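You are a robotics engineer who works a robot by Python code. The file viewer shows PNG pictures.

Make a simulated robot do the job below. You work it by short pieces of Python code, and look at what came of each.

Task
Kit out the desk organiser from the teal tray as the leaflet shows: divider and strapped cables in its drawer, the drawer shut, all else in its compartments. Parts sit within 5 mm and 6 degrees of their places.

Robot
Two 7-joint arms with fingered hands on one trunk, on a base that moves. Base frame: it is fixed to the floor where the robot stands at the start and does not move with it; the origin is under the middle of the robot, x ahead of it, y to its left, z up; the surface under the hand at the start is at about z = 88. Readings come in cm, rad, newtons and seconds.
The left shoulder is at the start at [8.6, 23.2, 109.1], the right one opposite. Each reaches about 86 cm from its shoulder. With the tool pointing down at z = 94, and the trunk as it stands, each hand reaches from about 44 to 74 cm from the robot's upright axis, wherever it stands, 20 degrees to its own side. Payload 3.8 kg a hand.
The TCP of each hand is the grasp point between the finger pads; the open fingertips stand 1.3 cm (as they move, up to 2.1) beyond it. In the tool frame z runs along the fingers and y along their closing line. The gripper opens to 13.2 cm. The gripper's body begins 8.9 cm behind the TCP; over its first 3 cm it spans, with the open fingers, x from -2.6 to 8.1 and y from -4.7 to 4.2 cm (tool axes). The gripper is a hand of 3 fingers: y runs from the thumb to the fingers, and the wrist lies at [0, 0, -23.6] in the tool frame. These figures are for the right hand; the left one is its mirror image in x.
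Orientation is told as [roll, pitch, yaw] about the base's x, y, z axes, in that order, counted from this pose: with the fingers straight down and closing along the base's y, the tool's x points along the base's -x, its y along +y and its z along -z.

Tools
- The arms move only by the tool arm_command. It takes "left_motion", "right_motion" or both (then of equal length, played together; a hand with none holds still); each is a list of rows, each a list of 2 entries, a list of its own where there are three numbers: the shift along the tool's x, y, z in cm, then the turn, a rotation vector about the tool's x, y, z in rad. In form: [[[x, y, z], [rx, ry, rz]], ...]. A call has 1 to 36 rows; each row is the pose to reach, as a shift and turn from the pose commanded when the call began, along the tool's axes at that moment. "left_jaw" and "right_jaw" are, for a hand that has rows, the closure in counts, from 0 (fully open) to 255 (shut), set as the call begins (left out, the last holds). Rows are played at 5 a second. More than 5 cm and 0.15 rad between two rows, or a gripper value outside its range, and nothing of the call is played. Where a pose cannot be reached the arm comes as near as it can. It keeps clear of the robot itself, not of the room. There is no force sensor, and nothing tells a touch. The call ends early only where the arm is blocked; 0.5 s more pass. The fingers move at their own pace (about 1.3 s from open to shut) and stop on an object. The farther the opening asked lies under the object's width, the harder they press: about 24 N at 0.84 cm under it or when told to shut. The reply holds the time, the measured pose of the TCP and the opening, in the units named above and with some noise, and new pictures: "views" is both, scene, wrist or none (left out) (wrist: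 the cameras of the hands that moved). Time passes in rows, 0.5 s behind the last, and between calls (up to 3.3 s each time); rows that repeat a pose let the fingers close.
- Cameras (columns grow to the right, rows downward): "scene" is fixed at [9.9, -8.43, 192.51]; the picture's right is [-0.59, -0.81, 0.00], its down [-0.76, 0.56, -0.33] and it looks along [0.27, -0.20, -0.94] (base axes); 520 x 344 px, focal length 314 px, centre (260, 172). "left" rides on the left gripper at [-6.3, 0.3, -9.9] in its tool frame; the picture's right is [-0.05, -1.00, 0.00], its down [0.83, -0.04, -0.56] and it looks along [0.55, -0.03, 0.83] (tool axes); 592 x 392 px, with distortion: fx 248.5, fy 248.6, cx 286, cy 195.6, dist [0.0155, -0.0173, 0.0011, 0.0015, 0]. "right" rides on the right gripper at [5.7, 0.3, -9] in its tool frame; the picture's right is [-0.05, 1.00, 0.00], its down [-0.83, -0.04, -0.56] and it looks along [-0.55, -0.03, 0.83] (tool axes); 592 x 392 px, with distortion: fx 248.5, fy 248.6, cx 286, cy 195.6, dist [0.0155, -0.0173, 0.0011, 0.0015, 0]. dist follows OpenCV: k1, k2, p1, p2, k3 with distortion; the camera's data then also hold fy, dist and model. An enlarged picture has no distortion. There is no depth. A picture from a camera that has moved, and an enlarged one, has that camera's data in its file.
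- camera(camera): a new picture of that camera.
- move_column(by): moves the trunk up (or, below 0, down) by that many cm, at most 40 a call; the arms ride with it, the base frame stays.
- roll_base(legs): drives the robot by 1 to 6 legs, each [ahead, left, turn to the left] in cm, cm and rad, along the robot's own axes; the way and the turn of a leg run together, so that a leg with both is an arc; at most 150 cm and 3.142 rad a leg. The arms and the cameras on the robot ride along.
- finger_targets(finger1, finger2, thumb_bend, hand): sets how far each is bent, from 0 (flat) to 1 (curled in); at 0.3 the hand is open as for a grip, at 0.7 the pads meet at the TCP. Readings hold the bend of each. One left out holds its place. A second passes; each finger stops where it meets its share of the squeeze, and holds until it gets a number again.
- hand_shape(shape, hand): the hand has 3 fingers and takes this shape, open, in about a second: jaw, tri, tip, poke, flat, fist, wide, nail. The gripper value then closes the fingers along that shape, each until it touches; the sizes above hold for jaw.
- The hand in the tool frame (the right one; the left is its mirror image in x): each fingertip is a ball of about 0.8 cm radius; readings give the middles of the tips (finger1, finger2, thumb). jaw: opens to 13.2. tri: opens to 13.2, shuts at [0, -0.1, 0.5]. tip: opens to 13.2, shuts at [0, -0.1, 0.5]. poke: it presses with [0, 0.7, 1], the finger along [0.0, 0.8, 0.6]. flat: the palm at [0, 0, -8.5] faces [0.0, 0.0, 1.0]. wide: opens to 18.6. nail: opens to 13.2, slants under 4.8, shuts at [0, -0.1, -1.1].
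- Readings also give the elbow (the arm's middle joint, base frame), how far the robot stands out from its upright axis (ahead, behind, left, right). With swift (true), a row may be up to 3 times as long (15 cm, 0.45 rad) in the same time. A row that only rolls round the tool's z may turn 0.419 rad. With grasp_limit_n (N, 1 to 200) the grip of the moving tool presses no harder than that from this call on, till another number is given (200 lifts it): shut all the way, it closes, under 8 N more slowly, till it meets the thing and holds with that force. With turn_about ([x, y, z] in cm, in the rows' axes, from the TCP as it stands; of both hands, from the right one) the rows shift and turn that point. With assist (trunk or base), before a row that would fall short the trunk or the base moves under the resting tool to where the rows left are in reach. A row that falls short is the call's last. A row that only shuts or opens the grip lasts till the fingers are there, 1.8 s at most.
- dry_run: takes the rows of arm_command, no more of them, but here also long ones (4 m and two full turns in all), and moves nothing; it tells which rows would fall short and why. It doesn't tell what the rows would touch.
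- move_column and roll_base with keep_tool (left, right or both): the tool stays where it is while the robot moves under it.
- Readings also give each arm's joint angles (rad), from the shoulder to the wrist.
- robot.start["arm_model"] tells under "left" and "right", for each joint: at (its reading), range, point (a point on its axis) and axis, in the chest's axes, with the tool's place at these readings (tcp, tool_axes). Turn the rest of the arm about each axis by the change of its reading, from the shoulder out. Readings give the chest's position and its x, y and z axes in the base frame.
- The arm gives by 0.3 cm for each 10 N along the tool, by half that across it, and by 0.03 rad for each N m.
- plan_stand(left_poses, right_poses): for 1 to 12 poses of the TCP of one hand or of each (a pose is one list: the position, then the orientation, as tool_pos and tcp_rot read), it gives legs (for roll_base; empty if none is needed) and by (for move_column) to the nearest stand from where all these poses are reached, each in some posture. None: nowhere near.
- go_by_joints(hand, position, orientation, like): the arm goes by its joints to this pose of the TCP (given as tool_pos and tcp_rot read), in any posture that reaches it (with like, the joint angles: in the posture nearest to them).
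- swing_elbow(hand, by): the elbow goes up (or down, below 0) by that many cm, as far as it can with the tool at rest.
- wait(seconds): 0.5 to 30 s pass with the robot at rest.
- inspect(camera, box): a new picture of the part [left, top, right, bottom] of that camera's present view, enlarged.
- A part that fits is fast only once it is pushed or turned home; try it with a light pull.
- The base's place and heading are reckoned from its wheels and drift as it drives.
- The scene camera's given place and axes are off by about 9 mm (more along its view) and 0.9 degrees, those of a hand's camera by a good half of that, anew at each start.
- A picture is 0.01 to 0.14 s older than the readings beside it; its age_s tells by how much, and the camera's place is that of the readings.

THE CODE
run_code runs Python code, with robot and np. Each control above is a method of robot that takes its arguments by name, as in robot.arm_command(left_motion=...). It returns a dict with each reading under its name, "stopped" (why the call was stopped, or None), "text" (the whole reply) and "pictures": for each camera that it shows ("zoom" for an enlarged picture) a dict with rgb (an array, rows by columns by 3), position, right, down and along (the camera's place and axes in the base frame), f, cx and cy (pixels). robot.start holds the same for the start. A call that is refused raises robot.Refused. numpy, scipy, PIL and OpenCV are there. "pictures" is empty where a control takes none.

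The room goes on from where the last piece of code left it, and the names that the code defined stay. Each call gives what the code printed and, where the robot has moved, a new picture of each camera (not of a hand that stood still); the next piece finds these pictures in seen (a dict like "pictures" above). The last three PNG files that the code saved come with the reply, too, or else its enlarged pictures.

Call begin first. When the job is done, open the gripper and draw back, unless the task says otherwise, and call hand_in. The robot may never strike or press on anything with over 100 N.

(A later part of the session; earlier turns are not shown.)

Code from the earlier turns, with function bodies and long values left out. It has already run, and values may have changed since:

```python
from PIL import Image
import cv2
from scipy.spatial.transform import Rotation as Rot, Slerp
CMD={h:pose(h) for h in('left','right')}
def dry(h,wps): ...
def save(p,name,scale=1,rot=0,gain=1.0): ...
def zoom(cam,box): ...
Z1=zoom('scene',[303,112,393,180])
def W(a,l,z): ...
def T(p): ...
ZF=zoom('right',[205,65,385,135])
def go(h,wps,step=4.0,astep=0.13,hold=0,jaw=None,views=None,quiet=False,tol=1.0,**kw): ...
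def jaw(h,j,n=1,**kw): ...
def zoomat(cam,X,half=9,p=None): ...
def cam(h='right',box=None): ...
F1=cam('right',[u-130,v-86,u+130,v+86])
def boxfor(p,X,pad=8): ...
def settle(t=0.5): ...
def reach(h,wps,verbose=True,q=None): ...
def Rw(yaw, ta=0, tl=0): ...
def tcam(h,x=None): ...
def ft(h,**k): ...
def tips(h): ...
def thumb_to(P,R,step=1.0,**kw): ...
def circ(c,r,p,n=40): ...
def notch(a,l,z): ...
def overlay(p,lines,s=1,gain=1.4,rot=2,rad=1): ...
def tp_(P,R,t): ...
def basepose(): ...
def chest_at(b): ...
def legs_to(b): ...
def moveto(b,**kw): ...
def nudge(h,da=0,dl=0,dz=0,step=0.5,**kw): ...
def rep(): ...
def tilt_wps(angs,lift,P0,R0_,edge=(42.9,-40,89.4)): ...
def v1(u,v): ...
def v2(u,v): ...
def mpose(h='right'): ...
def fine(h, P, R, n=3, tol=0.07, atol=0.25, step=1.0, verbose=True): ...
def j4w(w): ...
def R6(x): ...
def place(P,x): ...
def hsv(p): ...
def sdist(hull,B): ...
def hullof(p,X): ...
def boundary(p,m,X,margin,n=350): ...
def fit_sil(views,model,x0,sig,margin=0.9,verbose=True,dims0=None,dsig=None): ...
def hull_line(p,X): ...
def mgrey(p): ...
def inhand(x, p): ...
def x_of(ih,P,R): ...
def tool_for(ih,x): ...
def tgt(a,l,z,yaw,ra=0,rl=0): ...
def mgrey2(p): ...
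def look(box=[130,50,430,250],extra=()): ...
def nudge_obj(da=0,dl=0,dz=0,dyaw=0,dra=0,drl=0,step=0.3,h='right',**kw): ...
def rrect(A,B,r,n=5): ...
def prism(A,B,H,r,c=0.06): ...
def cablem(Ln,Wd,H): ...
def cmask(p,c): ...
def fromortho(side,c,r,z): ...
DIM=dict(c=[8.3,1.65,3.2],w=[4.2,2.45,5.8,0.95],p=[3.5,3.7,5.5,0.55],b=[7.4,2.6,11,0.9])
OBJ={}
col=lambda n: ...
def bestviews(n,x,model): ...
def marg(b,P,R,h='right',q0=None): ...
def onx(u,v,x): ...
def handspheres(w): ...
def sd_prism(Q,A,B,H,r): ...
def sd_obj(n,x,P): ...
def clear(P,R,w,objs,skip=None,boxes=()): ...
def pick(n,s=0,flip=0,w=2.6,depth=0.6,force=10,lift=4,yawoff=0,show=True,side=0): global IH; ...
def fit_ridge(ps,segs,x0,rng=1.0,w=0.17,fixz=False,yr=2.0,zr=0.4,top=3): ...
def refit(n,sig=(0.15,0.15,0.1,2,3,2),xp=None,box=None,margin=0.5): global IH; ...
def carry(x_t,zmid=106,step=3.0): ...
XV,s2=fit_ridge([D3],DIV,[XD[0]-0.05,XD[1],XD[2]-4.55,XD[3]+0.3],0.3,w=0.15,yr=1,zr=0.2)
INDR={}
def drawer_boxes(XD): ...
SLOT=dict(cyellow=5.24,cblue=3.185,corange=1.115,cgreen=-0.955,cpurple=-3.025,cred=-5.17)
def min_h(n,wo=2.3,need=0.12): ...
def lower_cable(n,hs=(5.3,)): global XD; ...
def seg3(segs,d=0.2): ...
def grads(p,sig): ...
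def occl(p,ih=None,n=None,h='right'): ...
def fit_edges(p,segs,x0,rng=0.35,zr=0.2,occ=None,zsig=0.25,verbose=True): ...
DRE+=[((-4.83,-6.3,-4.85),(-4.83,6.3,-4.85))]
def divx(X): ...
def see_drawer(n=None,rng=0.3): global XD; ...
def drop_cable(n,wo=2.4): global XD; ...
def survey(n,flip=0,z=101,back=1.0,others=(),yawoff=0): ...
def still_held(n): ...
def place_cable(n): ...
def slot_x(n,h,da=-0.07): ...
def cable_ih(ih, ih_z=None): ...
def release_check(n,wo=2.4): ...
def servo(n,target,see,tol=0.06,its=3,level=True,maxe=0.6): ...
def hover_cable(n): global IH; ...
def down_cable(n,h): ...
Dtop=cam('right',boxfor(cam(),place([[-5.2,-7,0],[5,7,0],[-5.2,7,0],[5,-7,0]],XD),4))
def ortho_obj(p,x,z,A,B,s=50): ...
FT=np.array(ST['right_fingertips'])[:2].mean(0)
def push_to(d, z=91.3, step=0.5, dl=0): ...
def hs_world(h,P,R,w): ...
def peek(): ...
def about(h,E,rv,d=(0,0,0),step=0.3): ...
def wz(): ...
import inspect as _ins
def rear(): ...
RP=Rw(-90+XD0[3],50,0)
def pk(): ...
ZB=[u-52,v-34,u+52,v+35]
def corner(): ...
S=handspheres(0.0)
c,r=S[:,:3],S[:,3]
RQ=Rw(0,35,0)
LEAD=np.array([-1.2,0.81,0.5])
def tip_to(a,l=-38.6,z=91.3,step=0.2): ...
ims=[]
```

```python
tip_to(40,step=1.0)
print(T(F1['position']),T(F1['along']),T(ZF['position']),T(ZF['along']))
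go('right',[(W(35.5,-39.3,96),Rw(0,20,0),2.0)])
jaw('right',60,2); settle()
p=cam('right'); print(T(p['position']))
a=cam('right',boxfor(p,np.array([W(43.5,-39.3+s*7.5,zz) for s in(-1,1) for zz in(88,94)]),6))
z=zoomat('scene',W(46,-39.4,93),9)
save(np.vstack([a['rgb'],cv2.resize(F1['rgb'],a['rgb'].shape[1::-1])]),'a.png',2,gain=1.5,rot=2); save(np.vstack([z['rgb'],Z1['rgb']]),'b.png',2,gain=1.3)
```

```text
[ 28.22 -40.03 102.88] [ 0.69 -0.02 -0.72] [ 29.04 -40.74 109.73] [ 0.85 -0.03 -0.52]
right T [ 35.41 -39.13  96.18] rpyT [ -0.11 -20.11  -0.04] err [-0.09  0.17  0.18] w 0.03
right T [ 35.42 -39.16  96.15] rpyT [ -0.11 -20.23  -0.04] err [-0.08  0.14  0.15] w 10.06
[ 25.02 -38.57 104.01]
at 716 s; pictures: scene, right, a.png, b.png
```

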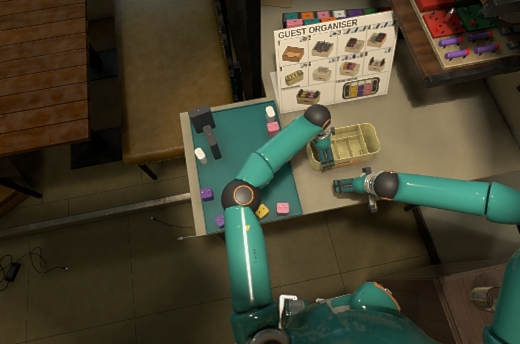

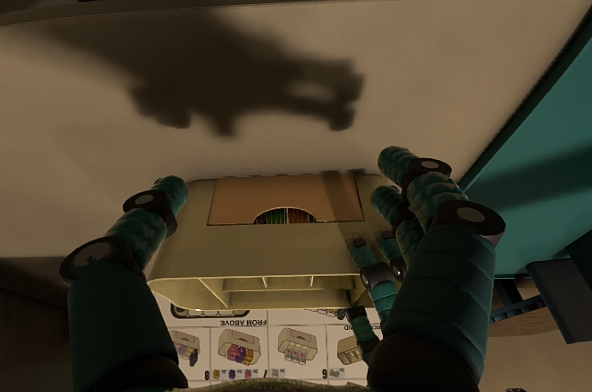

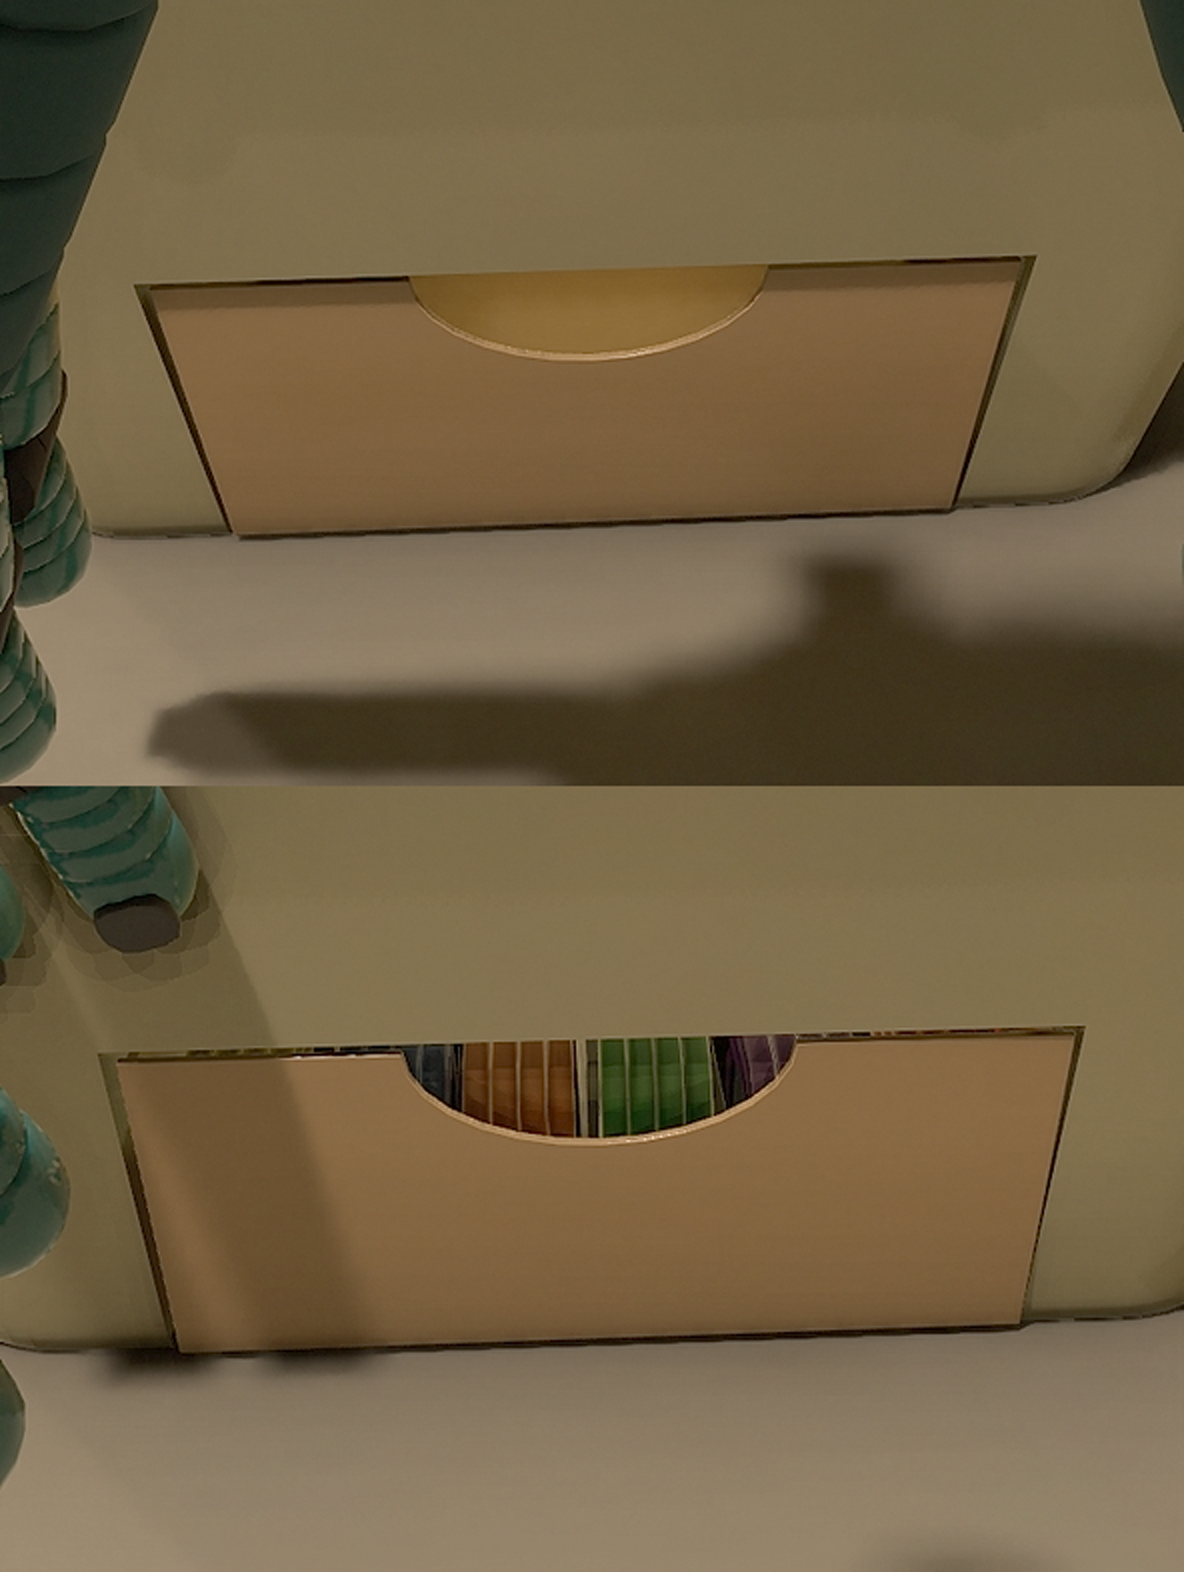

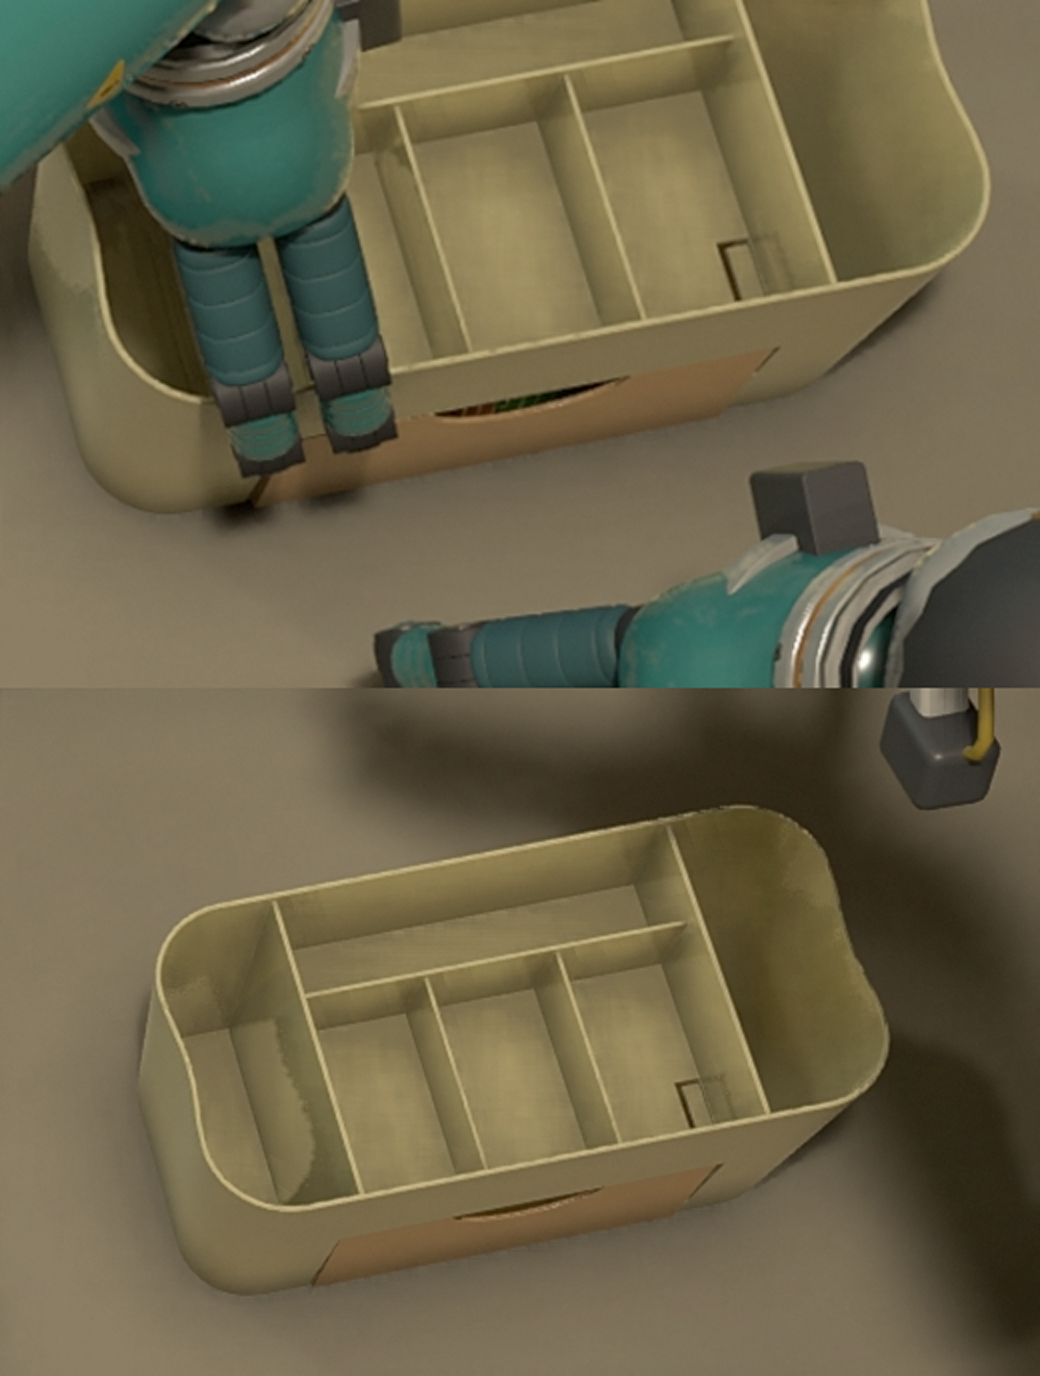

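```python
Pv=CMD['right']; 
jaw('right',255,2)
go('right',[(W(39,-39.4,92.5),RQ,1.5)])
tip_to(42.6,step=1.0)
ims=[]
tip_to(43.4); pk()
tip_to(43.65,step=0.1); pk()
tip_to(43.85,step=0.1); pk()
tip_to(40,step=1.0)
go('right',[(Pv[0],Pv[1],2.0)],jaw=60); settle()
p=cam('right')
a2=cam('right',boxfor(p,np.array([W(43.5,-39.3+s*7.5,zz) for s in(-1,1) for zz in(88,94)]),6))
save(np.vstack([a['rgb'],a2['rgb']]),'a.png',2,gain=1.5,rot=2); save(np.vstack([np.hstack(ims[:2]),np.hstack([ims[2],zoom('scene',ZB)['rgb']])]),'b.png',1.2)
```

```text
right T [ 35.42 -39.16  96.16] rpyT [ -0.11 -20.23  -0.04] err [-0.08  0.14  0.16] w 0.02
right T [ 38.92 -39.37  92.61] rpyT [  0.23 -34.95  -0.21] err [-0.08  0.03  0.11] w 0.02
R err [-0.02  0.05  0.23] R [ 41.31 -39.36  91.25] L [ 48.73 -32.63  96.68]
R err [ 0.01 -0.    0.22] R [ 41.59 -39.41  91.24] L [ 48.73 -32.63  96.68]
R err [-0.09  0.01  0.19] R [ 41.69 -39.4   91.21] L [ 48.73 -32.63  96.68]
right T [ 35.6  -39.29  96.1 ] rpyT [  0.11 -20.11  -0.15] err [0.1  0.01 0.1 ] w 9.89
at 730 s; pictures: scene, a.png, b.png
```

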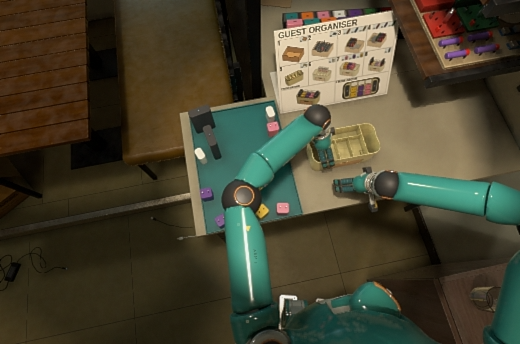

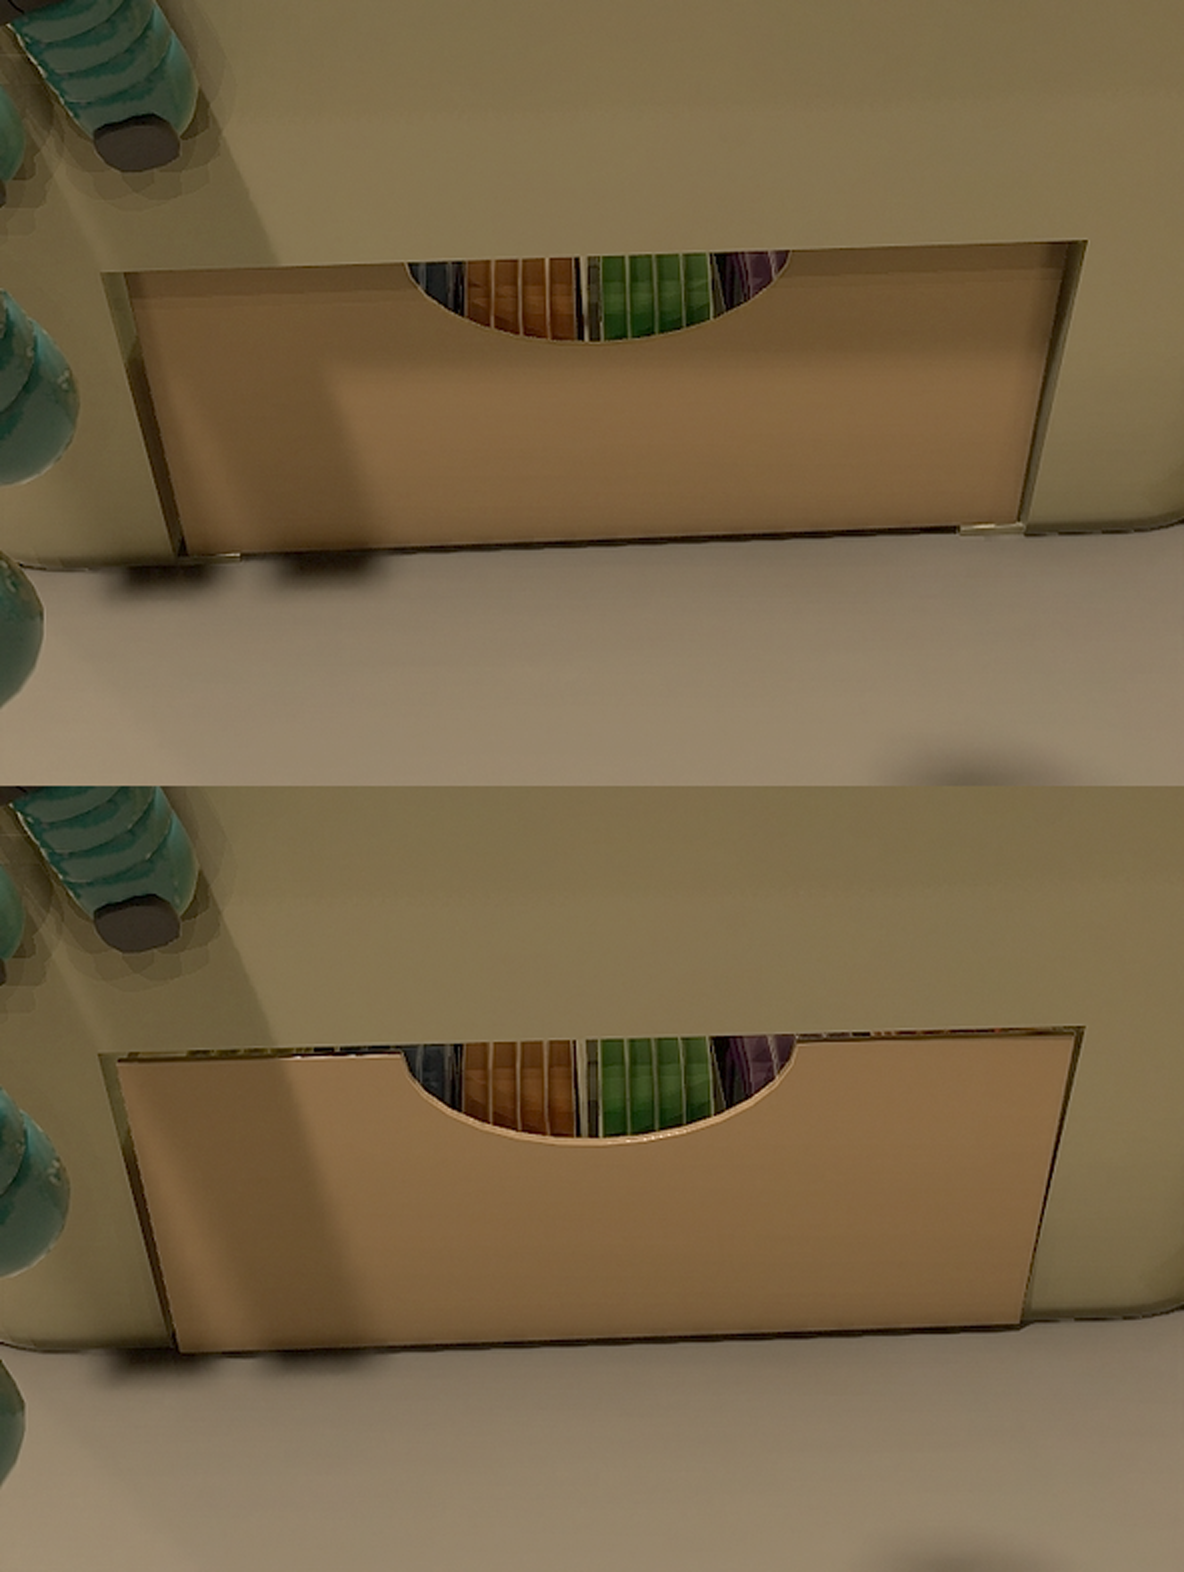

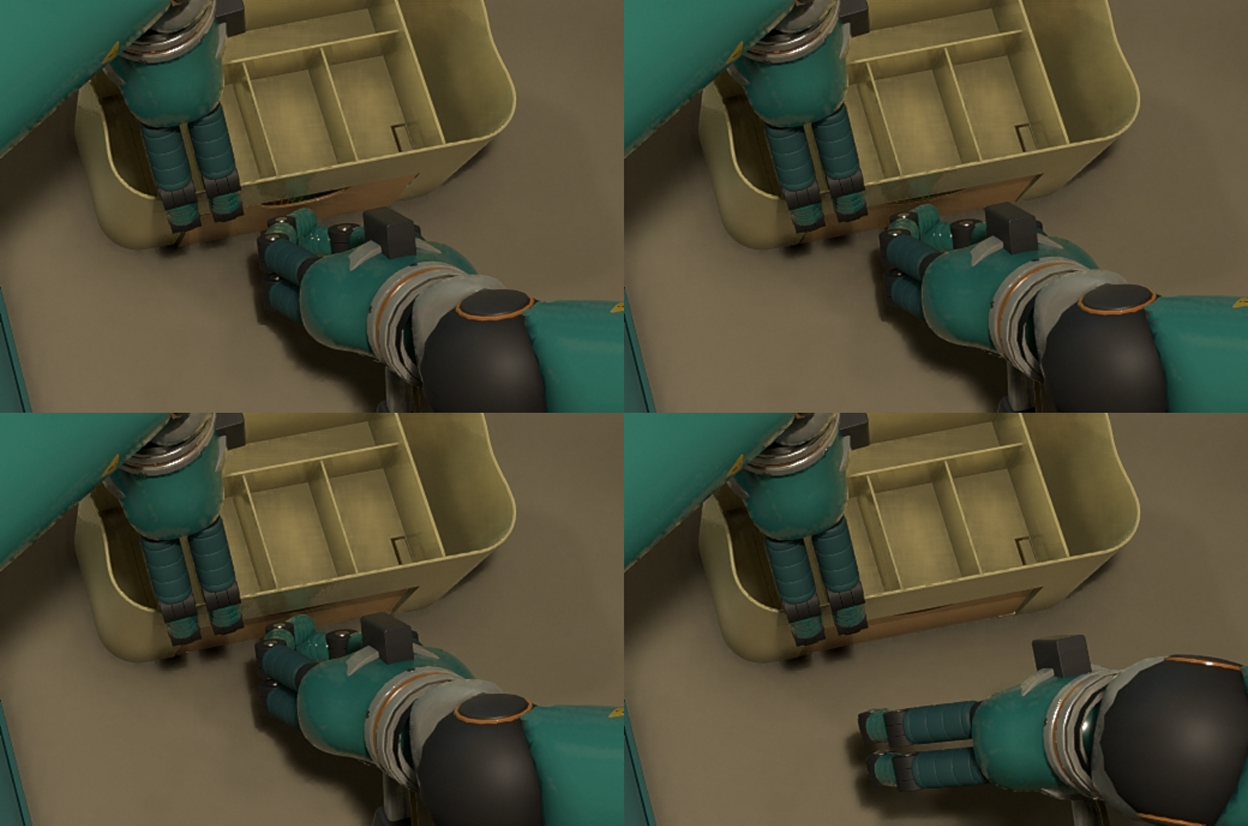

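```python
for k,v in OBJ.items(): print(k,np.round(v,2))
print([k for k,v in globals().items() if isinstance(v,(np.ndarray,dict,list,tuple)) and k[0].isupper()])
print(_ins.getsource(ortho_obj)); print(DIM)
print(T(Dtop['position']))
save(Dtop,'a.png',2,gain=1.4)
```

```text
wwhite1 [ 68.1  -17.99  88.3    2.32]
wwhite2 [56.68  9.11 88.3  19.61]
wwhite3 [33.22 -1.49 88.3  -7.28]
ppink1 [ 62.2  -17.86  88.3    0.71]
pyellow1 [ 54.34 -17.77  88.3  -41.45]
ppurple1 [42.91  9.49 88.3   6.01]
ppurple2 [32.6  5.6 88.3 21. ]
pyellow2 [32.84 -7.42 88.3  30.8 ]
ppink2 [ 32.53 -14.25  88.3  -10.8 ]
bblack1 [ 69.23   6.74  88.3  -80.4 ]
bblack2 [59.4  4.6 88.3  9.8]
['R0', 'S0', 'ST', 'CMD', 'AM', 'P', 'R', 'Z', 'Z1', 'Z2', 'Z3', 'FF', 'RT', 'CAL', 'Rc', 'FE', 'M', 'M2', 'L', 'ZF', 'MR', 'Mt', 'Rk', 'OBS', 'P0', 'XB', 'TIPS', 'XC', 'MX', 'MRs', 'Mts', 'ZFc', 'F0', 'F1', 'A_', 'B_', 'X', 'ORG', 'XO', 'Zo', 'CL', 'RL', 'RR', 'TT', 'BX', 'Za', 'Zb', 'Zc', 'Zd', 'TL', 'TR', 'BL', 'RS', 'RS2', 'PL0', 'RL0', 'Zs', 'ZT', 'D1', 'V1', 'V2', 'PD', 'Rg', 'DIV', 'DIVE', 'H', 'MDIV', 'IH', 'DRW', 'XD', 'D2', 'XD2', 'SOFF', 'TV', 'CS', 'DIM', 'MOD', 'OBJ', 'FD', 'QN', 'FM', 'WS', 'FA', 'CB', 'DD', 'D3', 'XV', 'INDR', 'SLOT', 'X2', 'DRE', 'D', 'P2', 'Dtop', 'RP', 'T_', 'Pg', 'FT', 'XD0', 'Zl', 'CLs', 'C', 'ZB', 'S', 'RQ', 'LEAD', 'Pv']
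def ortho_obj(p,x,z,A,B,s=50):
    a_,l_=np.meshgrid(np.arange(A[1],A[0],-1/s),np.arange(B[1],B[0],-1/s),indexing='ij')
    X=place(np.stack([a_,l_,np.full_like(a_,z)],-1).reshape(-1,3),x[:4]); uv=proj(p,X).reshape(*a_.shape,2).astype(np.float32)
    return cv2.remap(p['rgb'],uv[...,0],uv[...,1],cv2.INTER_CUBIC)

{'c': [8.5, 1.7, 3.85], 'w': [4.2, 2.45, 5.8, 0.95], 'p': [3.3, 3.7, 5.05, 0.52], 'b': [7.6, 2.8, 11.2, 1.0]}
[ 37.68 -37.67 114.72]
at 730 s; pictures: a.png
```

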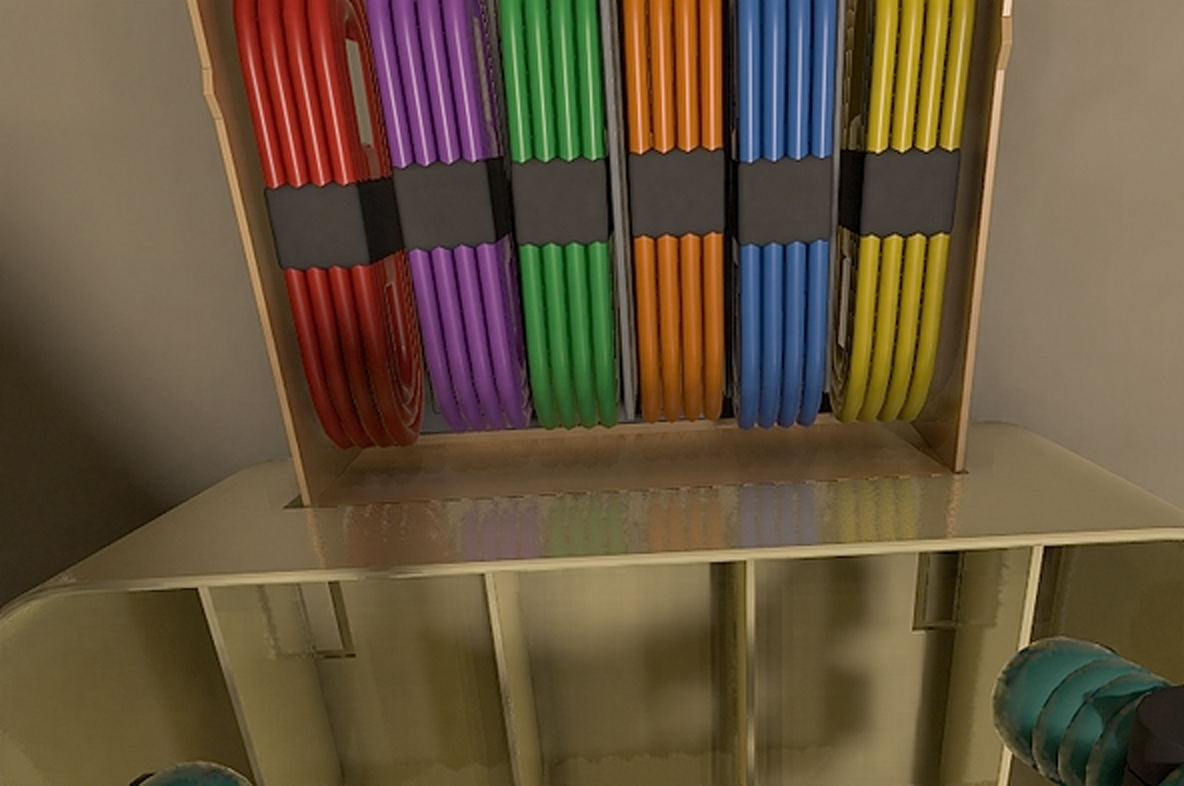

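```python
print('INDR',INDR); print('SLOT',SLOT); print('XV',XV); print('DRE',DRE)
best=None
for a0 in (38.0,38.5,39.0):
  for l0 in (-39.2,-38.6,-38):
    x=fit_edges(Dtop,DRE,[a0,l0,93.2,0],rng=0.35,verbose=True)
```

```text
INDR {'cblue': (3.185, 0.0), 'corange': (1.115, np.float64(-0.28798248290674167)), 'cyellow': (5.33, np.float64(0.022157113842006027)), 'cred': (-5.28, np.float64(-0.019370208469290162)), 'cpurple': (-3.025, np.float64(-0.12263158551074582)), 'cgreen': (-1.0, np.float64(-0.09143643404023294))}
SLOT {'cyellow': 5.33, 'cblue': 3.185, 'corange': 1.115, 'cgreen': -1.0, 'cpurple': -3.025, 'cred': -5.28}
XV [ 38.78 -39.41  88.98   2.86]
DRE [((-4.6, 6.36, 0), (-2.7, 6.36, 0)), ((-1.7, 6.36, 0), (3.8, 6.36, 0)), ((-4.6, 6.52, 0), (-2.7, 6.52, 0)), ((-1.7, 6.52, 0), (3.8, 6.52, 0)), ((-4.69, 2.8, 0), (-4.69, 6.3, 0)), ((-4.83, 2.8, 0), (-4.83, 6.3, 0)), ((-4.83, 6.54, -0.2), (-4.83, 6.54, -4.6)), ((-4.6, -6.36, 0), (-2.7, -6.36, 0)), ((-1.7, -6.36, 0), (3.8, -6.36, 0)), ((-4.6, -6.52, 0), (-2.7, -6.52, 0)), ((-1.7, -6.52, 0), (3.8, -6.52, 0)), ((-4.69, -2.8, 0), (-4.69, -6.3, 0)), ((-4.83, -2.8, 0), (-4.83, -6.3, 0)), ((-4.83, -6.54, -0.2), (-4.83, -6.54, -4.6)), ((-4.83, -6.3, -4.85), (-4.83, 6.3, -4.85))]
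edges [ 37.61 -38.9   93.08   0.72] 0.40 n 104
edges [ 38.54 -38.36  93.18  -1.01] 0.98 n 104
edges [ 38.43 -38.35  93.19  -1.22] 0.98 n 104
edges [ 38.25 -39.03  93.21   0.01] 0.39 n 110
edges [ 38.96 -38.35  93.17  -1.33] 0.99 n 110
edges [ 38.96 -38.36  93.17  -1.33] 0.99 n 110
edges [ 38.53 -39.03  93.27  -0.58] 0.36 n 114
edges [ 38.96 -38.36  93.17  -1.33] 0.99 n 114
edges [ 38.96 -38.36  93.17  -1.32] 0.99 n 114
at 730 s; pictures: none, as the robot has not moved
```

```python
jaw('left',0,3)
p,R=CMD['left']
go('left',[(p+W(0,0.5,3),R,0.7),(p+W(0,2,12),R,2.5)])
print(basepose())
b=basepose()
```

```text
left T [ 48.69 -32.55  96.56] rpyT [-0.52 14.78 88.03] err [0.14 0.07 0.01] w 13.16
left T [ 48.61 -30.76 108.65] rpyT [-0.46 14.95 88.14] err [ 0.06 -0.14  0.1 ] w 13.16
[-11.83 -22.22 -18.14]
at 734 s; pictures: scene, left
```

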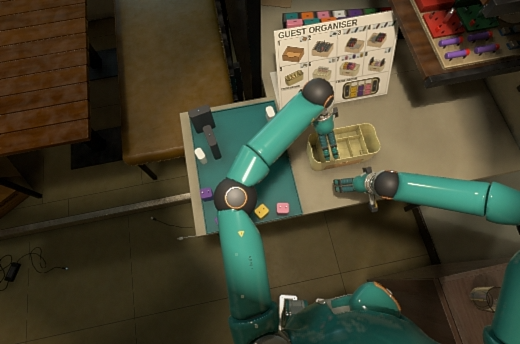

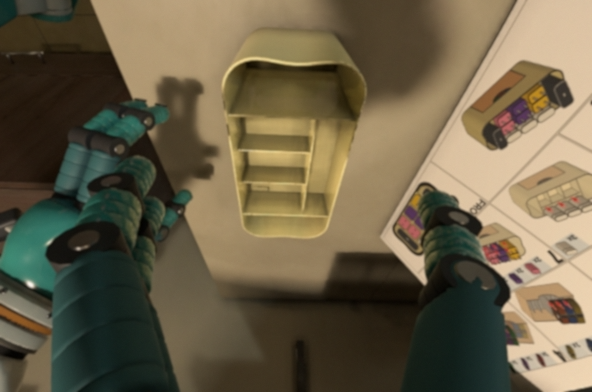

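```python
def rel(ah,le,z):
    b=basepose(); t=np.radians(b[2]); return W(b[0]+ah*np.cos(t)-le*np.sin(t),b[1]+ah*np.sin(t)+le*np.cos(t),z)
wps=[(W(44,-22,113),Rw(60,0,5),3.0),(rel(40,27,113),Rw(0),3.0)]
print(dry('left',wps)['text'][:40]); go('left',wps)
R=Rw(-15,25,0)
wps=[(W(37,-40,106),Rw(0,20,0),3.0),(W(57,-45,105),R,3.0)]
print(dry('right',wps)['text'][:40]); go('right',wps,jaw=0); settle()
p=cam('right'); save(p,'a.png',2,rot=2,gain=1.3)
```

```text
Traceback (most recent call last):
  File "code143", line 4, in <module>
    print(dry('left',wps)['text'][:40]); go('left',wps)
          ~~~^^^^^^^^^^^^
  File "code3", line 49, in dry
    r=robot.dry_run(**{h+'_motion':rel(h,rows)}); print(r['text']); return r
                                   ~~~^^^^^^^^
TypeError: rel() missing 1 required positional argument: 'z'
at 734 s; pictures: none, as the robot has not moved
```

```python
robrel=rel
import linecache,gc,dis
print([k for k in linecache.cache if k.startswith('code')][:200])
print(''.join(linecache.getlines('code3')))
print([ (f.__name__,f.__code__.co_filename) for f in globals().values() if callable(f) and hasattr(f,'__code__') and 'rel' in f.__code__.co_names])
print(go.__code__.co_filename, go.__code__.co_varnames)
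```

```text
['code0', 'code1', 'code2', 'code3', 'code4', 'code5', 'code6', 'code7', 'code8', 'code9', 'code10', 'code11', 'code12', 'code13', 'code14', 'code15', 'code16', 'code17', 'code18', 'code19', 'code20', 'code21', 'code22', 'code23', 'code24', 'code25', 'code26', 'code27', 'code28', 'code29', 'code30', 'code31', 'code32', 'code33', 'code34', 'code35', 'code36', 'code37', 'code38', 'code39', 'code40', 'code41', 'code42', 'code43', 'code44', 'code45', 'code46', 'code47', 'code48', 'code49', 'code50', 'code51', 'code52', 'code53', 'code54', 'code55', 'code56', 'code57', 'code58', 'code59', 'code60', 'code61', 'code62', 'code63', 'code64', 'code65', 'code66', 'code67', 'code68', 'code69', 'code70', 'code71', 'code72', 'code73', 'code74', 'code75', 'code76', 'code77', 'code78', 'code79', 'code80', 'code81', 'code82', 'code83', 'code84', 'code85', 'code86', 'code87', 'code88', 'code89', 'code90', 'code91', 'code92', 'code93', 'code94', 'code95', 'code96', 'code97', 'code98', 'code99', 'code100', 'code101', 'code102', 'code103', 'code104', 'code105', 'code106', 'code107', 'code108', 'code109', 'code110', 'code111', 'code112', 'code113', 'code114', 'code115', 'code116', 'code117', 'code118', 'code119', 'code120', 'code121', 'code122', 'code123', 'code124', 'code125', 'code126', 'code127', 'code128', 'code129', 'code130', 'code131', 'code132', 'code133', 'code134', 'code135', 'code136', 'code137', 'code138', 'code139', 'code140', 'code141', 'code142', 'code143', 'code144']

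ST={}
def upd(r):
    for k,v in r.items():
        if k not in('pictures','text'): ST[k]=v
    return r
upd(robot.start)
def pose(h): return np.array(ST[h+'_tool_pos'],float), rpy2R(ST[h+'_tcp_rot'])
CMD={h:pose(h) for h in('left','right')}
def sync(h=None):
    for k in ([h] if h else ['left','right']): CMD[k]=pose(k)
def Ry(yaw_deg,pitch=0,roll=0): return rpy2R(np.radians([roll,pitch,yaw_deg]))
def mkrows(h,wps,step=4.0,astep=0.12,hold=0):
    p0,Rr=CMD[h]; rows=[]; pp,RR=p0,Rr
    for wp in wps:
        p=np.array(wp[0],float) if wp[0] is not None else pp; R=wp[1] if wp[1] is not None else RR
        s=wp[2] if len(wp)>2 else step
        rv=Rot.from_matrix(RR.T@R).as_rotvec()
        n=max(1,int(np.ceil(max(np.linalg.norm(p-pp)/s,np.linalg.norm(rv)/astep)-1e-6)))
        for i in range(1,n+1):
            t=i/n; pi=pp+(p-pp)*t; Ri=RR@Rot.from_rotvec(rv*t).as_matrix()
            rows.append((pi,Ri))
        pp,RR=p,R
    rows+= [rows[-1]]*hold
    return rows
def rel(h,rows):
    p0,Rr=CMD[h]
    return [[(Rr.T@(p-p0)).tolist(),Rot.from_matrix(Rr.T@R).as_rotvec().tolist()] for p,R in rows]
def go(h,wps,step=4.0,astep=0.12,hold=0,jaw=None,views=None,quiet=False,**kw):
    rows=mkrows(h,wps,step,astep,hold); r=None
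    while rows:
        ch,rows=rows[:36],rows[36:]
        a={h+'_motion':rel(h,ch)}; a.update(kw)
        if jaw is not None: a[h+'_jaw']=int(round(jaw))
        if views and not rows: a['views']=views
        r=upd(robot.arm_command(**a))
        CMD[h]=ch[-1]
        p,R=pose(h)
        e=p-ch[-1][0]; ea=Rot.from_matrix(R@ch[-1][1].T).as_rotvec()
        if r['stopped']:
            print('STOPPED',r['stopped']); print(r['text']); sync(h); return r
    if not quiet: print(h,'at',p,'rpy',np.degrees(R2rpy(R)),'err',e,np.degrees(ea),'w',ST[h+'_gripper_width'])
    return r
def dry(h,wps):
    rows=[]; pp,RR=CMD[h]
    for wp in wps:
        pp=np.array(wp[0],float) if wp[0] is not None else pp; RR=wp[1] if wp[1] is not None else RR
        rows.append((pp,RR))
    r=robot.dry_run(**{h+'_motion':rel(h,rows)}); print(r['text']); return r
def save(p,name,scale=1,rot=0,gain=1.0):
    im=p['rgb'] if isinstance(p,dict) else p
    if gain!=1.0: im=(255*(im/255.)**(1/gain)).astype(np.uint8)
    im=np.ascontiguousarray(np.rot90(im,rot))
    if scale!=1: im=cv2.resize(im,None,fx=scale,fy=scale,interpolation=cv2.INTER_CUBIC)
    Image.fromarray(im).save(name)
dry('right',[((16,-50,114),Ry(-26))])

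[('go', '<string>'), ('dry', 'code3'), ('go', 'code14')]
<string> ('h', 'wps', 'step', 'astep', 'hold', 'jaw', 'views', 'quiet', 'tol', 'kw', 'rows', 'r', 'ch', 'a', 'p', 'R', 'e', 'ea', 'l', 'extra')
at 734 s; pictures: none, as the robot has not moved
```

```python
def rel(h,rows):
    p0,Rr=CMD[h]
    return [[(Rr.T@(p-p0)).tolist(),Rot.from_matrix(Rr.T@R).as_rotvec().tolist()] for p,R in rows]
import types
def gl(co):
    s={i.argval for i in dis.get_instructions(co) if i.opname in('LOAD_GLOBAL',)}
    for k in co.co_consts:
        if isinstance(k,types.CodeType): s|=gl(k)
    return s
used=set()
for f in list(globals().values()):
    if isinstance(f,types.FunctionType) and (f.__code__.co_filename.startswith('code') or f.__code__.co_filename=='<string>'): used|=gl(f.__code__)
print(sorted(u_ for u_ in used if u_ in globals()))
wps=[(W(44,-22,113),Rw(60,0,5),3.0),(robrel(40,27,113),Rw(0),3.0)]
dry('left',wps); go('left',wps)
R=Rw(-15,25,0)
wps=[(W(37,-40,106),Rw(0,20,0),3.0),(W(57,-45,105),R,3.0)]
dry('right',wps); go('right',wps,jaw=0); settle()
p=cam('right'); save(p,'a.png',2,rot=2,gain=1.3)
```

```text
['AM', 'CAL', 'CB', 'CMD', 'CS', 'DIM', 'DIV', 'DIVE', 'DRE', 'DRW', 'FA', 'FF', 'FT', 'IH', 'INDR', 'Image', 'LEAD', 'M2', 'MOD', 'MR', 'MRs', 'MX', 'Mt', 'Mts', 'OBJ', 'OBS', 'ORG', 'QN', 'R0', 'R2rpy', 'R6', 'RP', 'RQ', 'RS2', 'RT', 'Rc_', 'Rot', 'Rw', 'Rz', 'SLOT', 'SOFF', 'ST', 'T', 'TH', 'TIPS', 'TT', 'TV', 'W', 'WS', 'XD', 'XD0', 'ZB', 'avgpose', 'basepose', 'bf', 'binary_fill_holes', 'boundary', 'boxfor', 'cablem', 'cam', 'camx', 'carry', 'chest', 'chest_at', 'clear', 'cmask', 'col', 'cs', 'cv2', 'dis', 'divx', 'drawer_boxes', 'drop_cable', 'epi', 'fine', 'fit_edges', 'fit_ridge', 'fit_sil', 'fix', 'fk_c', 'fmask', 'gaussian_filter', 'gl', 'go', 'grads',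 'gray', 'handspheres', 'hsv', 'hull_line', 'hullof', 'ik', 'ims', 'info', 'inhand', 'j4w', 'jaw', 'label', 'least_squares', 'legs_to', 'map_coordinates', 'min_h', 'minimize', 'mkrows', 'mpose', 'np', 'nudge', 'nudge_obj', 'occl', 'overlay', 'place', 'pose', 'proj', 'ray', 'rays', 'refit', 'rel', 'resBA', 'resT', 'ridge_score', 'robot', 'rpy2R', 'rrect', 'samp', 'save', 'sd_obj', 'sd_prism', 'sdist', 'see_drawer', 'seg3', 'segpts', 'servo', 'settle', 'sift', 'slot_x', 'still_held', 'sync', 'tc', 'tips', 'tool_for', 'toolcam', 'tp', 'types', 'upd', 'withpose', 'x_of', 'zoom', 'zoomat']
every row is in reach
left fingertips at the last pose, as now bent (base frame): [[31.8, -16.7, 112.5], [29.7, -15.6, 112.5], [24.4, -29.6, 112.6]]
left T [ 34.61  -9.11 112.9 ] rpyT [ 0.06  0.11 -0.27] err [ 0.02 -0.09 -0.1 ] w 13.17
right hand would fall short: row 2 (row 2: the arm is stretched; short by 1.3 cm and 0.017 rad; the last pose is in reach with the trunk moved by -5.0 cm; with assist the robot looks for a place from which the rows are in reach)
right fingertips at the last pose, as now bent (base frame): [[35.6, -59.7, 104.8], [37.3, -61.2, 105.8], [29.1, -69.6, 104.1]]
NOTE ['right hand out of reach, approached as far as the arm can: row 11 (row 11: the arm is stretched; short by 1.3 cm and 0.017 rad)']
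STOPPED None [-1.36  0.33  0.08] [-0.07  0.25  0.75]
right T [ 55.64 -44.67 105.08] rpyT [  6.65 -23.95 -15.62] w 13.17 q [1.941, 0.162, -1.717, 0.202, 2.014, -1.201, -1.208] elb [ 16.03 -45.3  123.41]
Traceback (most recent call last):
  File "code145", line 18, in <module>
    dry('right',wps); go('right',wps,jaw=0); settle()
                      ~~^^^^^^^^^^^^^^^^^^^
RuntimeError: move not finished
at 740 s; pictures: scene, right, left
```

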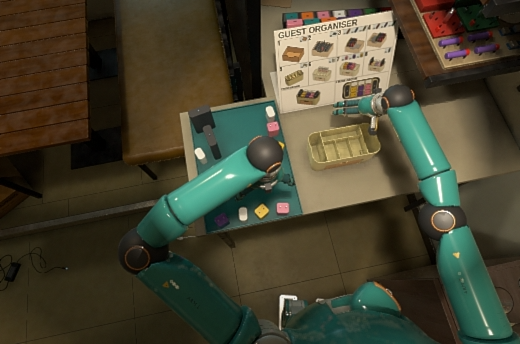

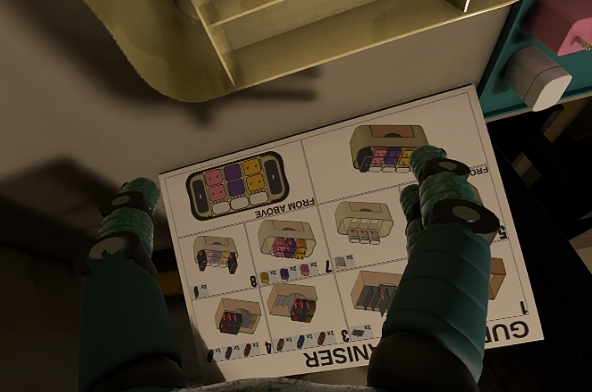

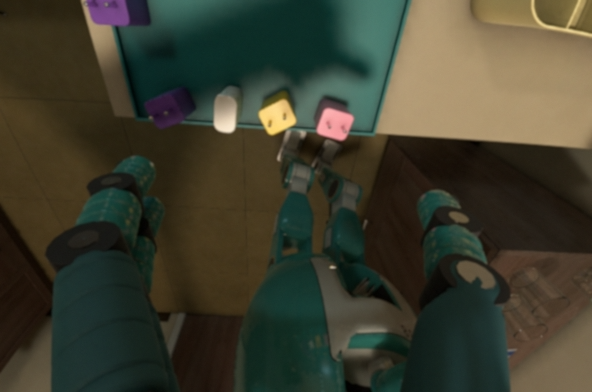

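```python
settle()
LA=cam('right',[150,130,325,246]); save(LA,'a.png',2,rot=2,gain=1.5)
LB=cam('right',[175,195,330,298]); save(LB,'b.png',2,rot=2,gain=1.5)
LC=cam('right',[300,110,470,260]); save(LC,'c.png',2,rot=2,gain=1.5)
```

```text
at 741 s; pictures: scene, a.png, b.png, c.png
```

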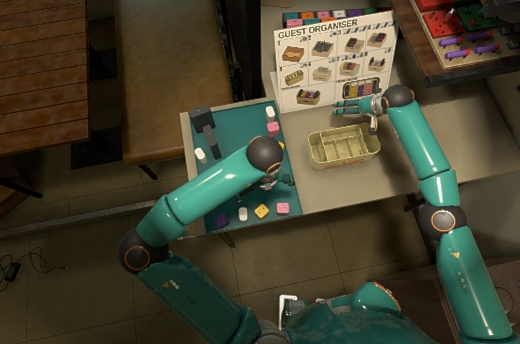

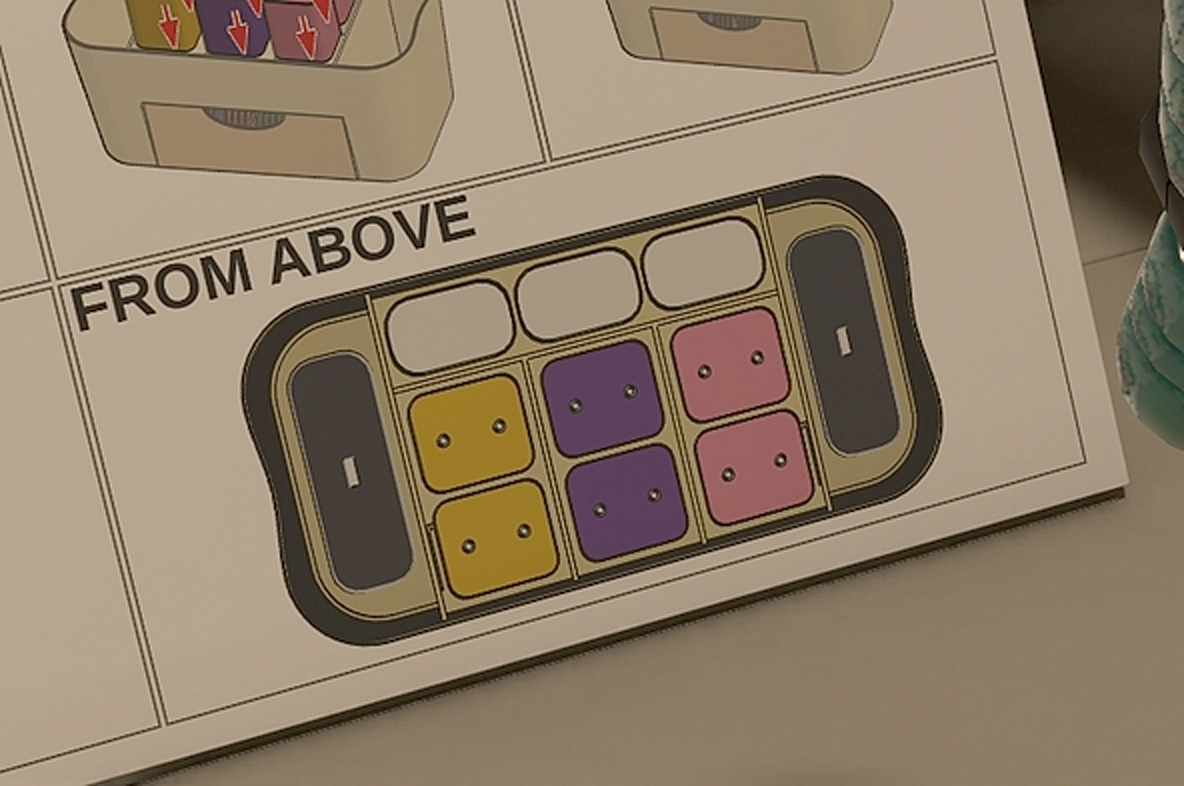

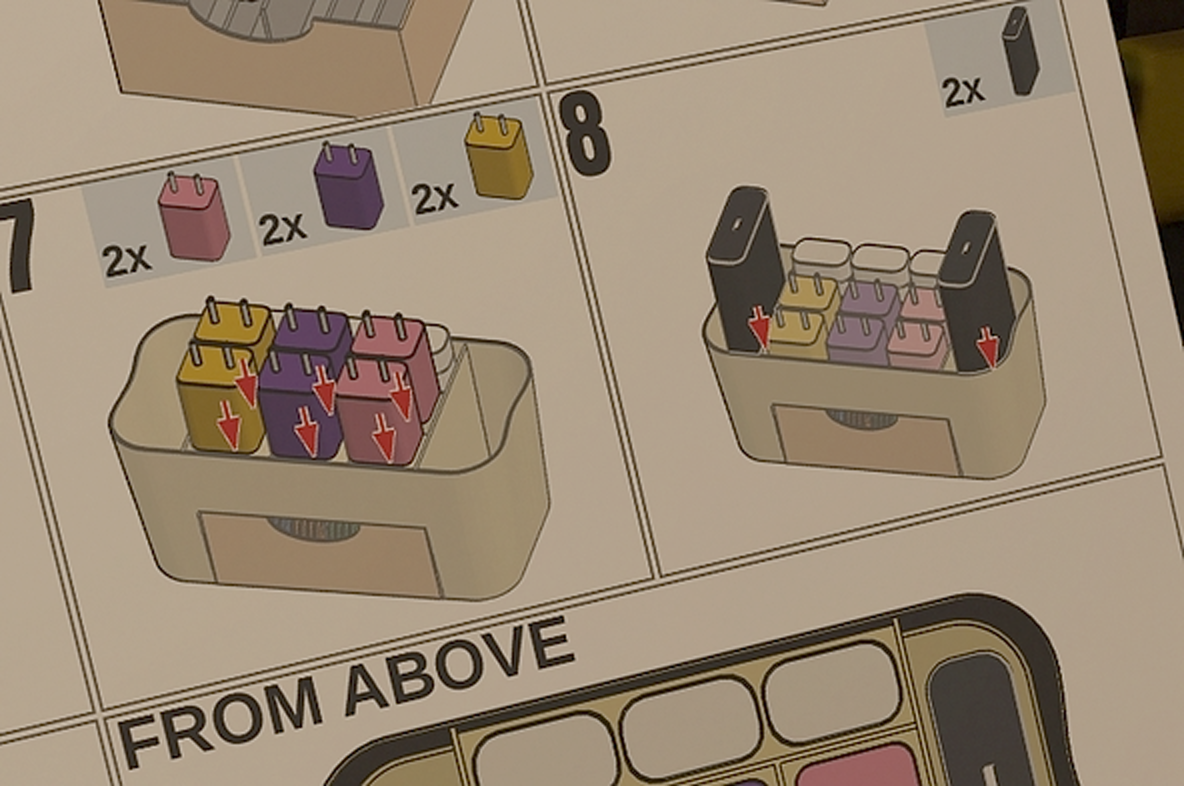

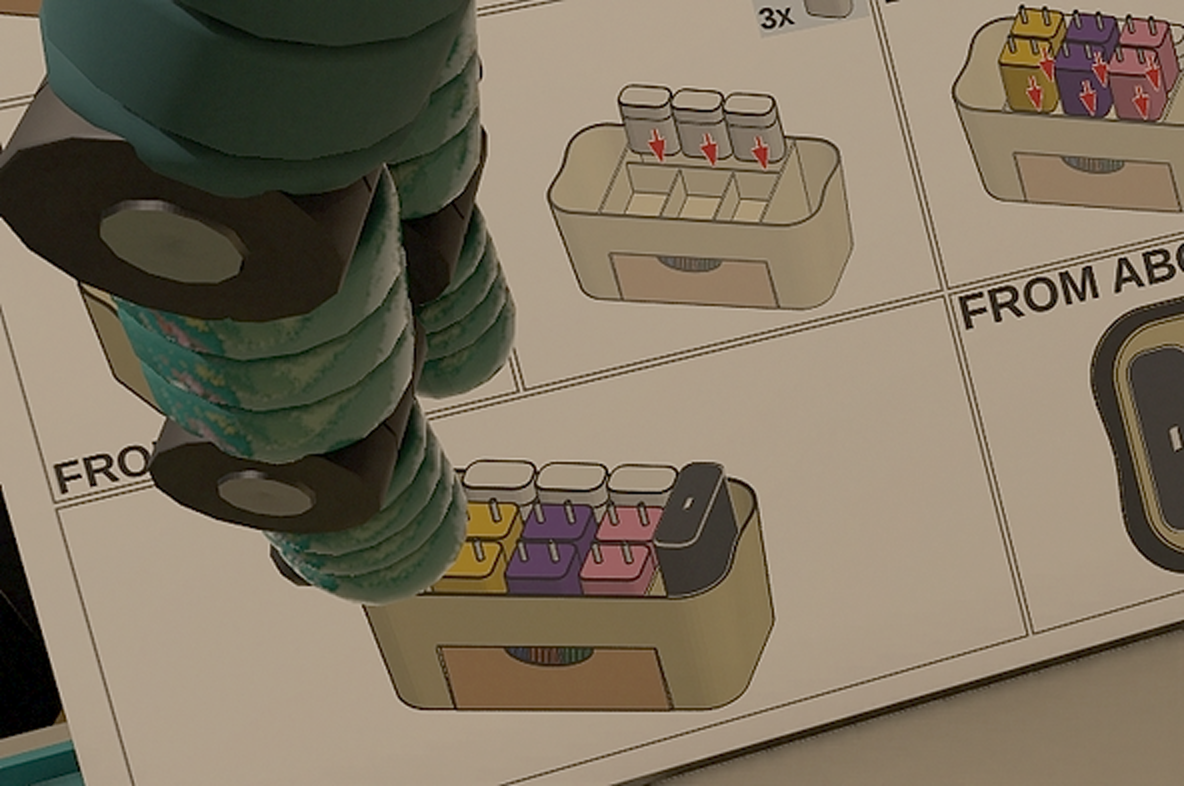

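```python
im=np.array(Image.open('a.png'))
src=np.float32([[57,285],[997,62],[1085,462],[167,723]])
H0=cv2.getPerspectiveTransform(src,np.float32([[0,0],[2,0],[2,1],[0,1]]))
def hp(Hm,pts): return cv2.perspectiveTransform(np.float32(pts)[None],Hm)[0]
cw=hp(H0,[[370,296],[761,198],[830,510],[444,618]]); print(cw)
cx_,cy_=cw.mean(0); sx=13.58/((cw[1,0]+cw[2,0]-cw[0,0]-cw[3,0])/2); sy=10.7/((cw[2,1]+cw[3,1]-cw[0,1]-cw[1,1])/2)
s_=50
A1=np.array([[sx*s_,0,600-cx_*sx*s_],[0,sy*s_,300-cy_*sy*s_],[0,0,1]])
LR=cv2.warpPerspective(im,A1@H0,(1200,600),flags=cv2.INTER_CUBIC)
g=LR.copy()
for i in range(-11,12): cv2.line(g,(600+i*50,0),(600+i*50,12),(255,0,0),1); cv2.line(g,(600+i*50,588),(600+i*50,600),(255,0,0),1)
for i in range(-5,6): cv2.line(g,(0,300+i*50),(12,300+i*50),(255,0,0),1)
save(g,'b.png',1.3)
pr_=[(443,440),(499,425),(469,546),(524,531),(575,406),(630,391),(600,510),(654,495),(705,372),(757,357),(728,474),(781,460),(350,471),(844,341)]
q=hp(A1@H0,pr_); print(np.c_[(300-q[:,1])/50,(600-q[:,0])/50])
```

```text
[[0.58 0.19]
 [1.42 0.18]
 [1.42 0.94]
 [0.58 0.94]]
[[ 0.25  5.52]
 [ 0.26  3.62]
 [-3.29  5.5 ]
 [-3.3   3.62]
 [ 0.23  1.  ]
 [ 0.25 -0.92]
 [-3.29  0.99]
 [-3.29 -0.91]
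 [ 0.22 -3.57]
 [ 0.27 -5.45]
 [-3.27 -3.55]
 [-3.29 -5.46]
 [ 0.05  8.68]
 [ 0.04 -8.57]]
at 741 s; pictures: b.png
```

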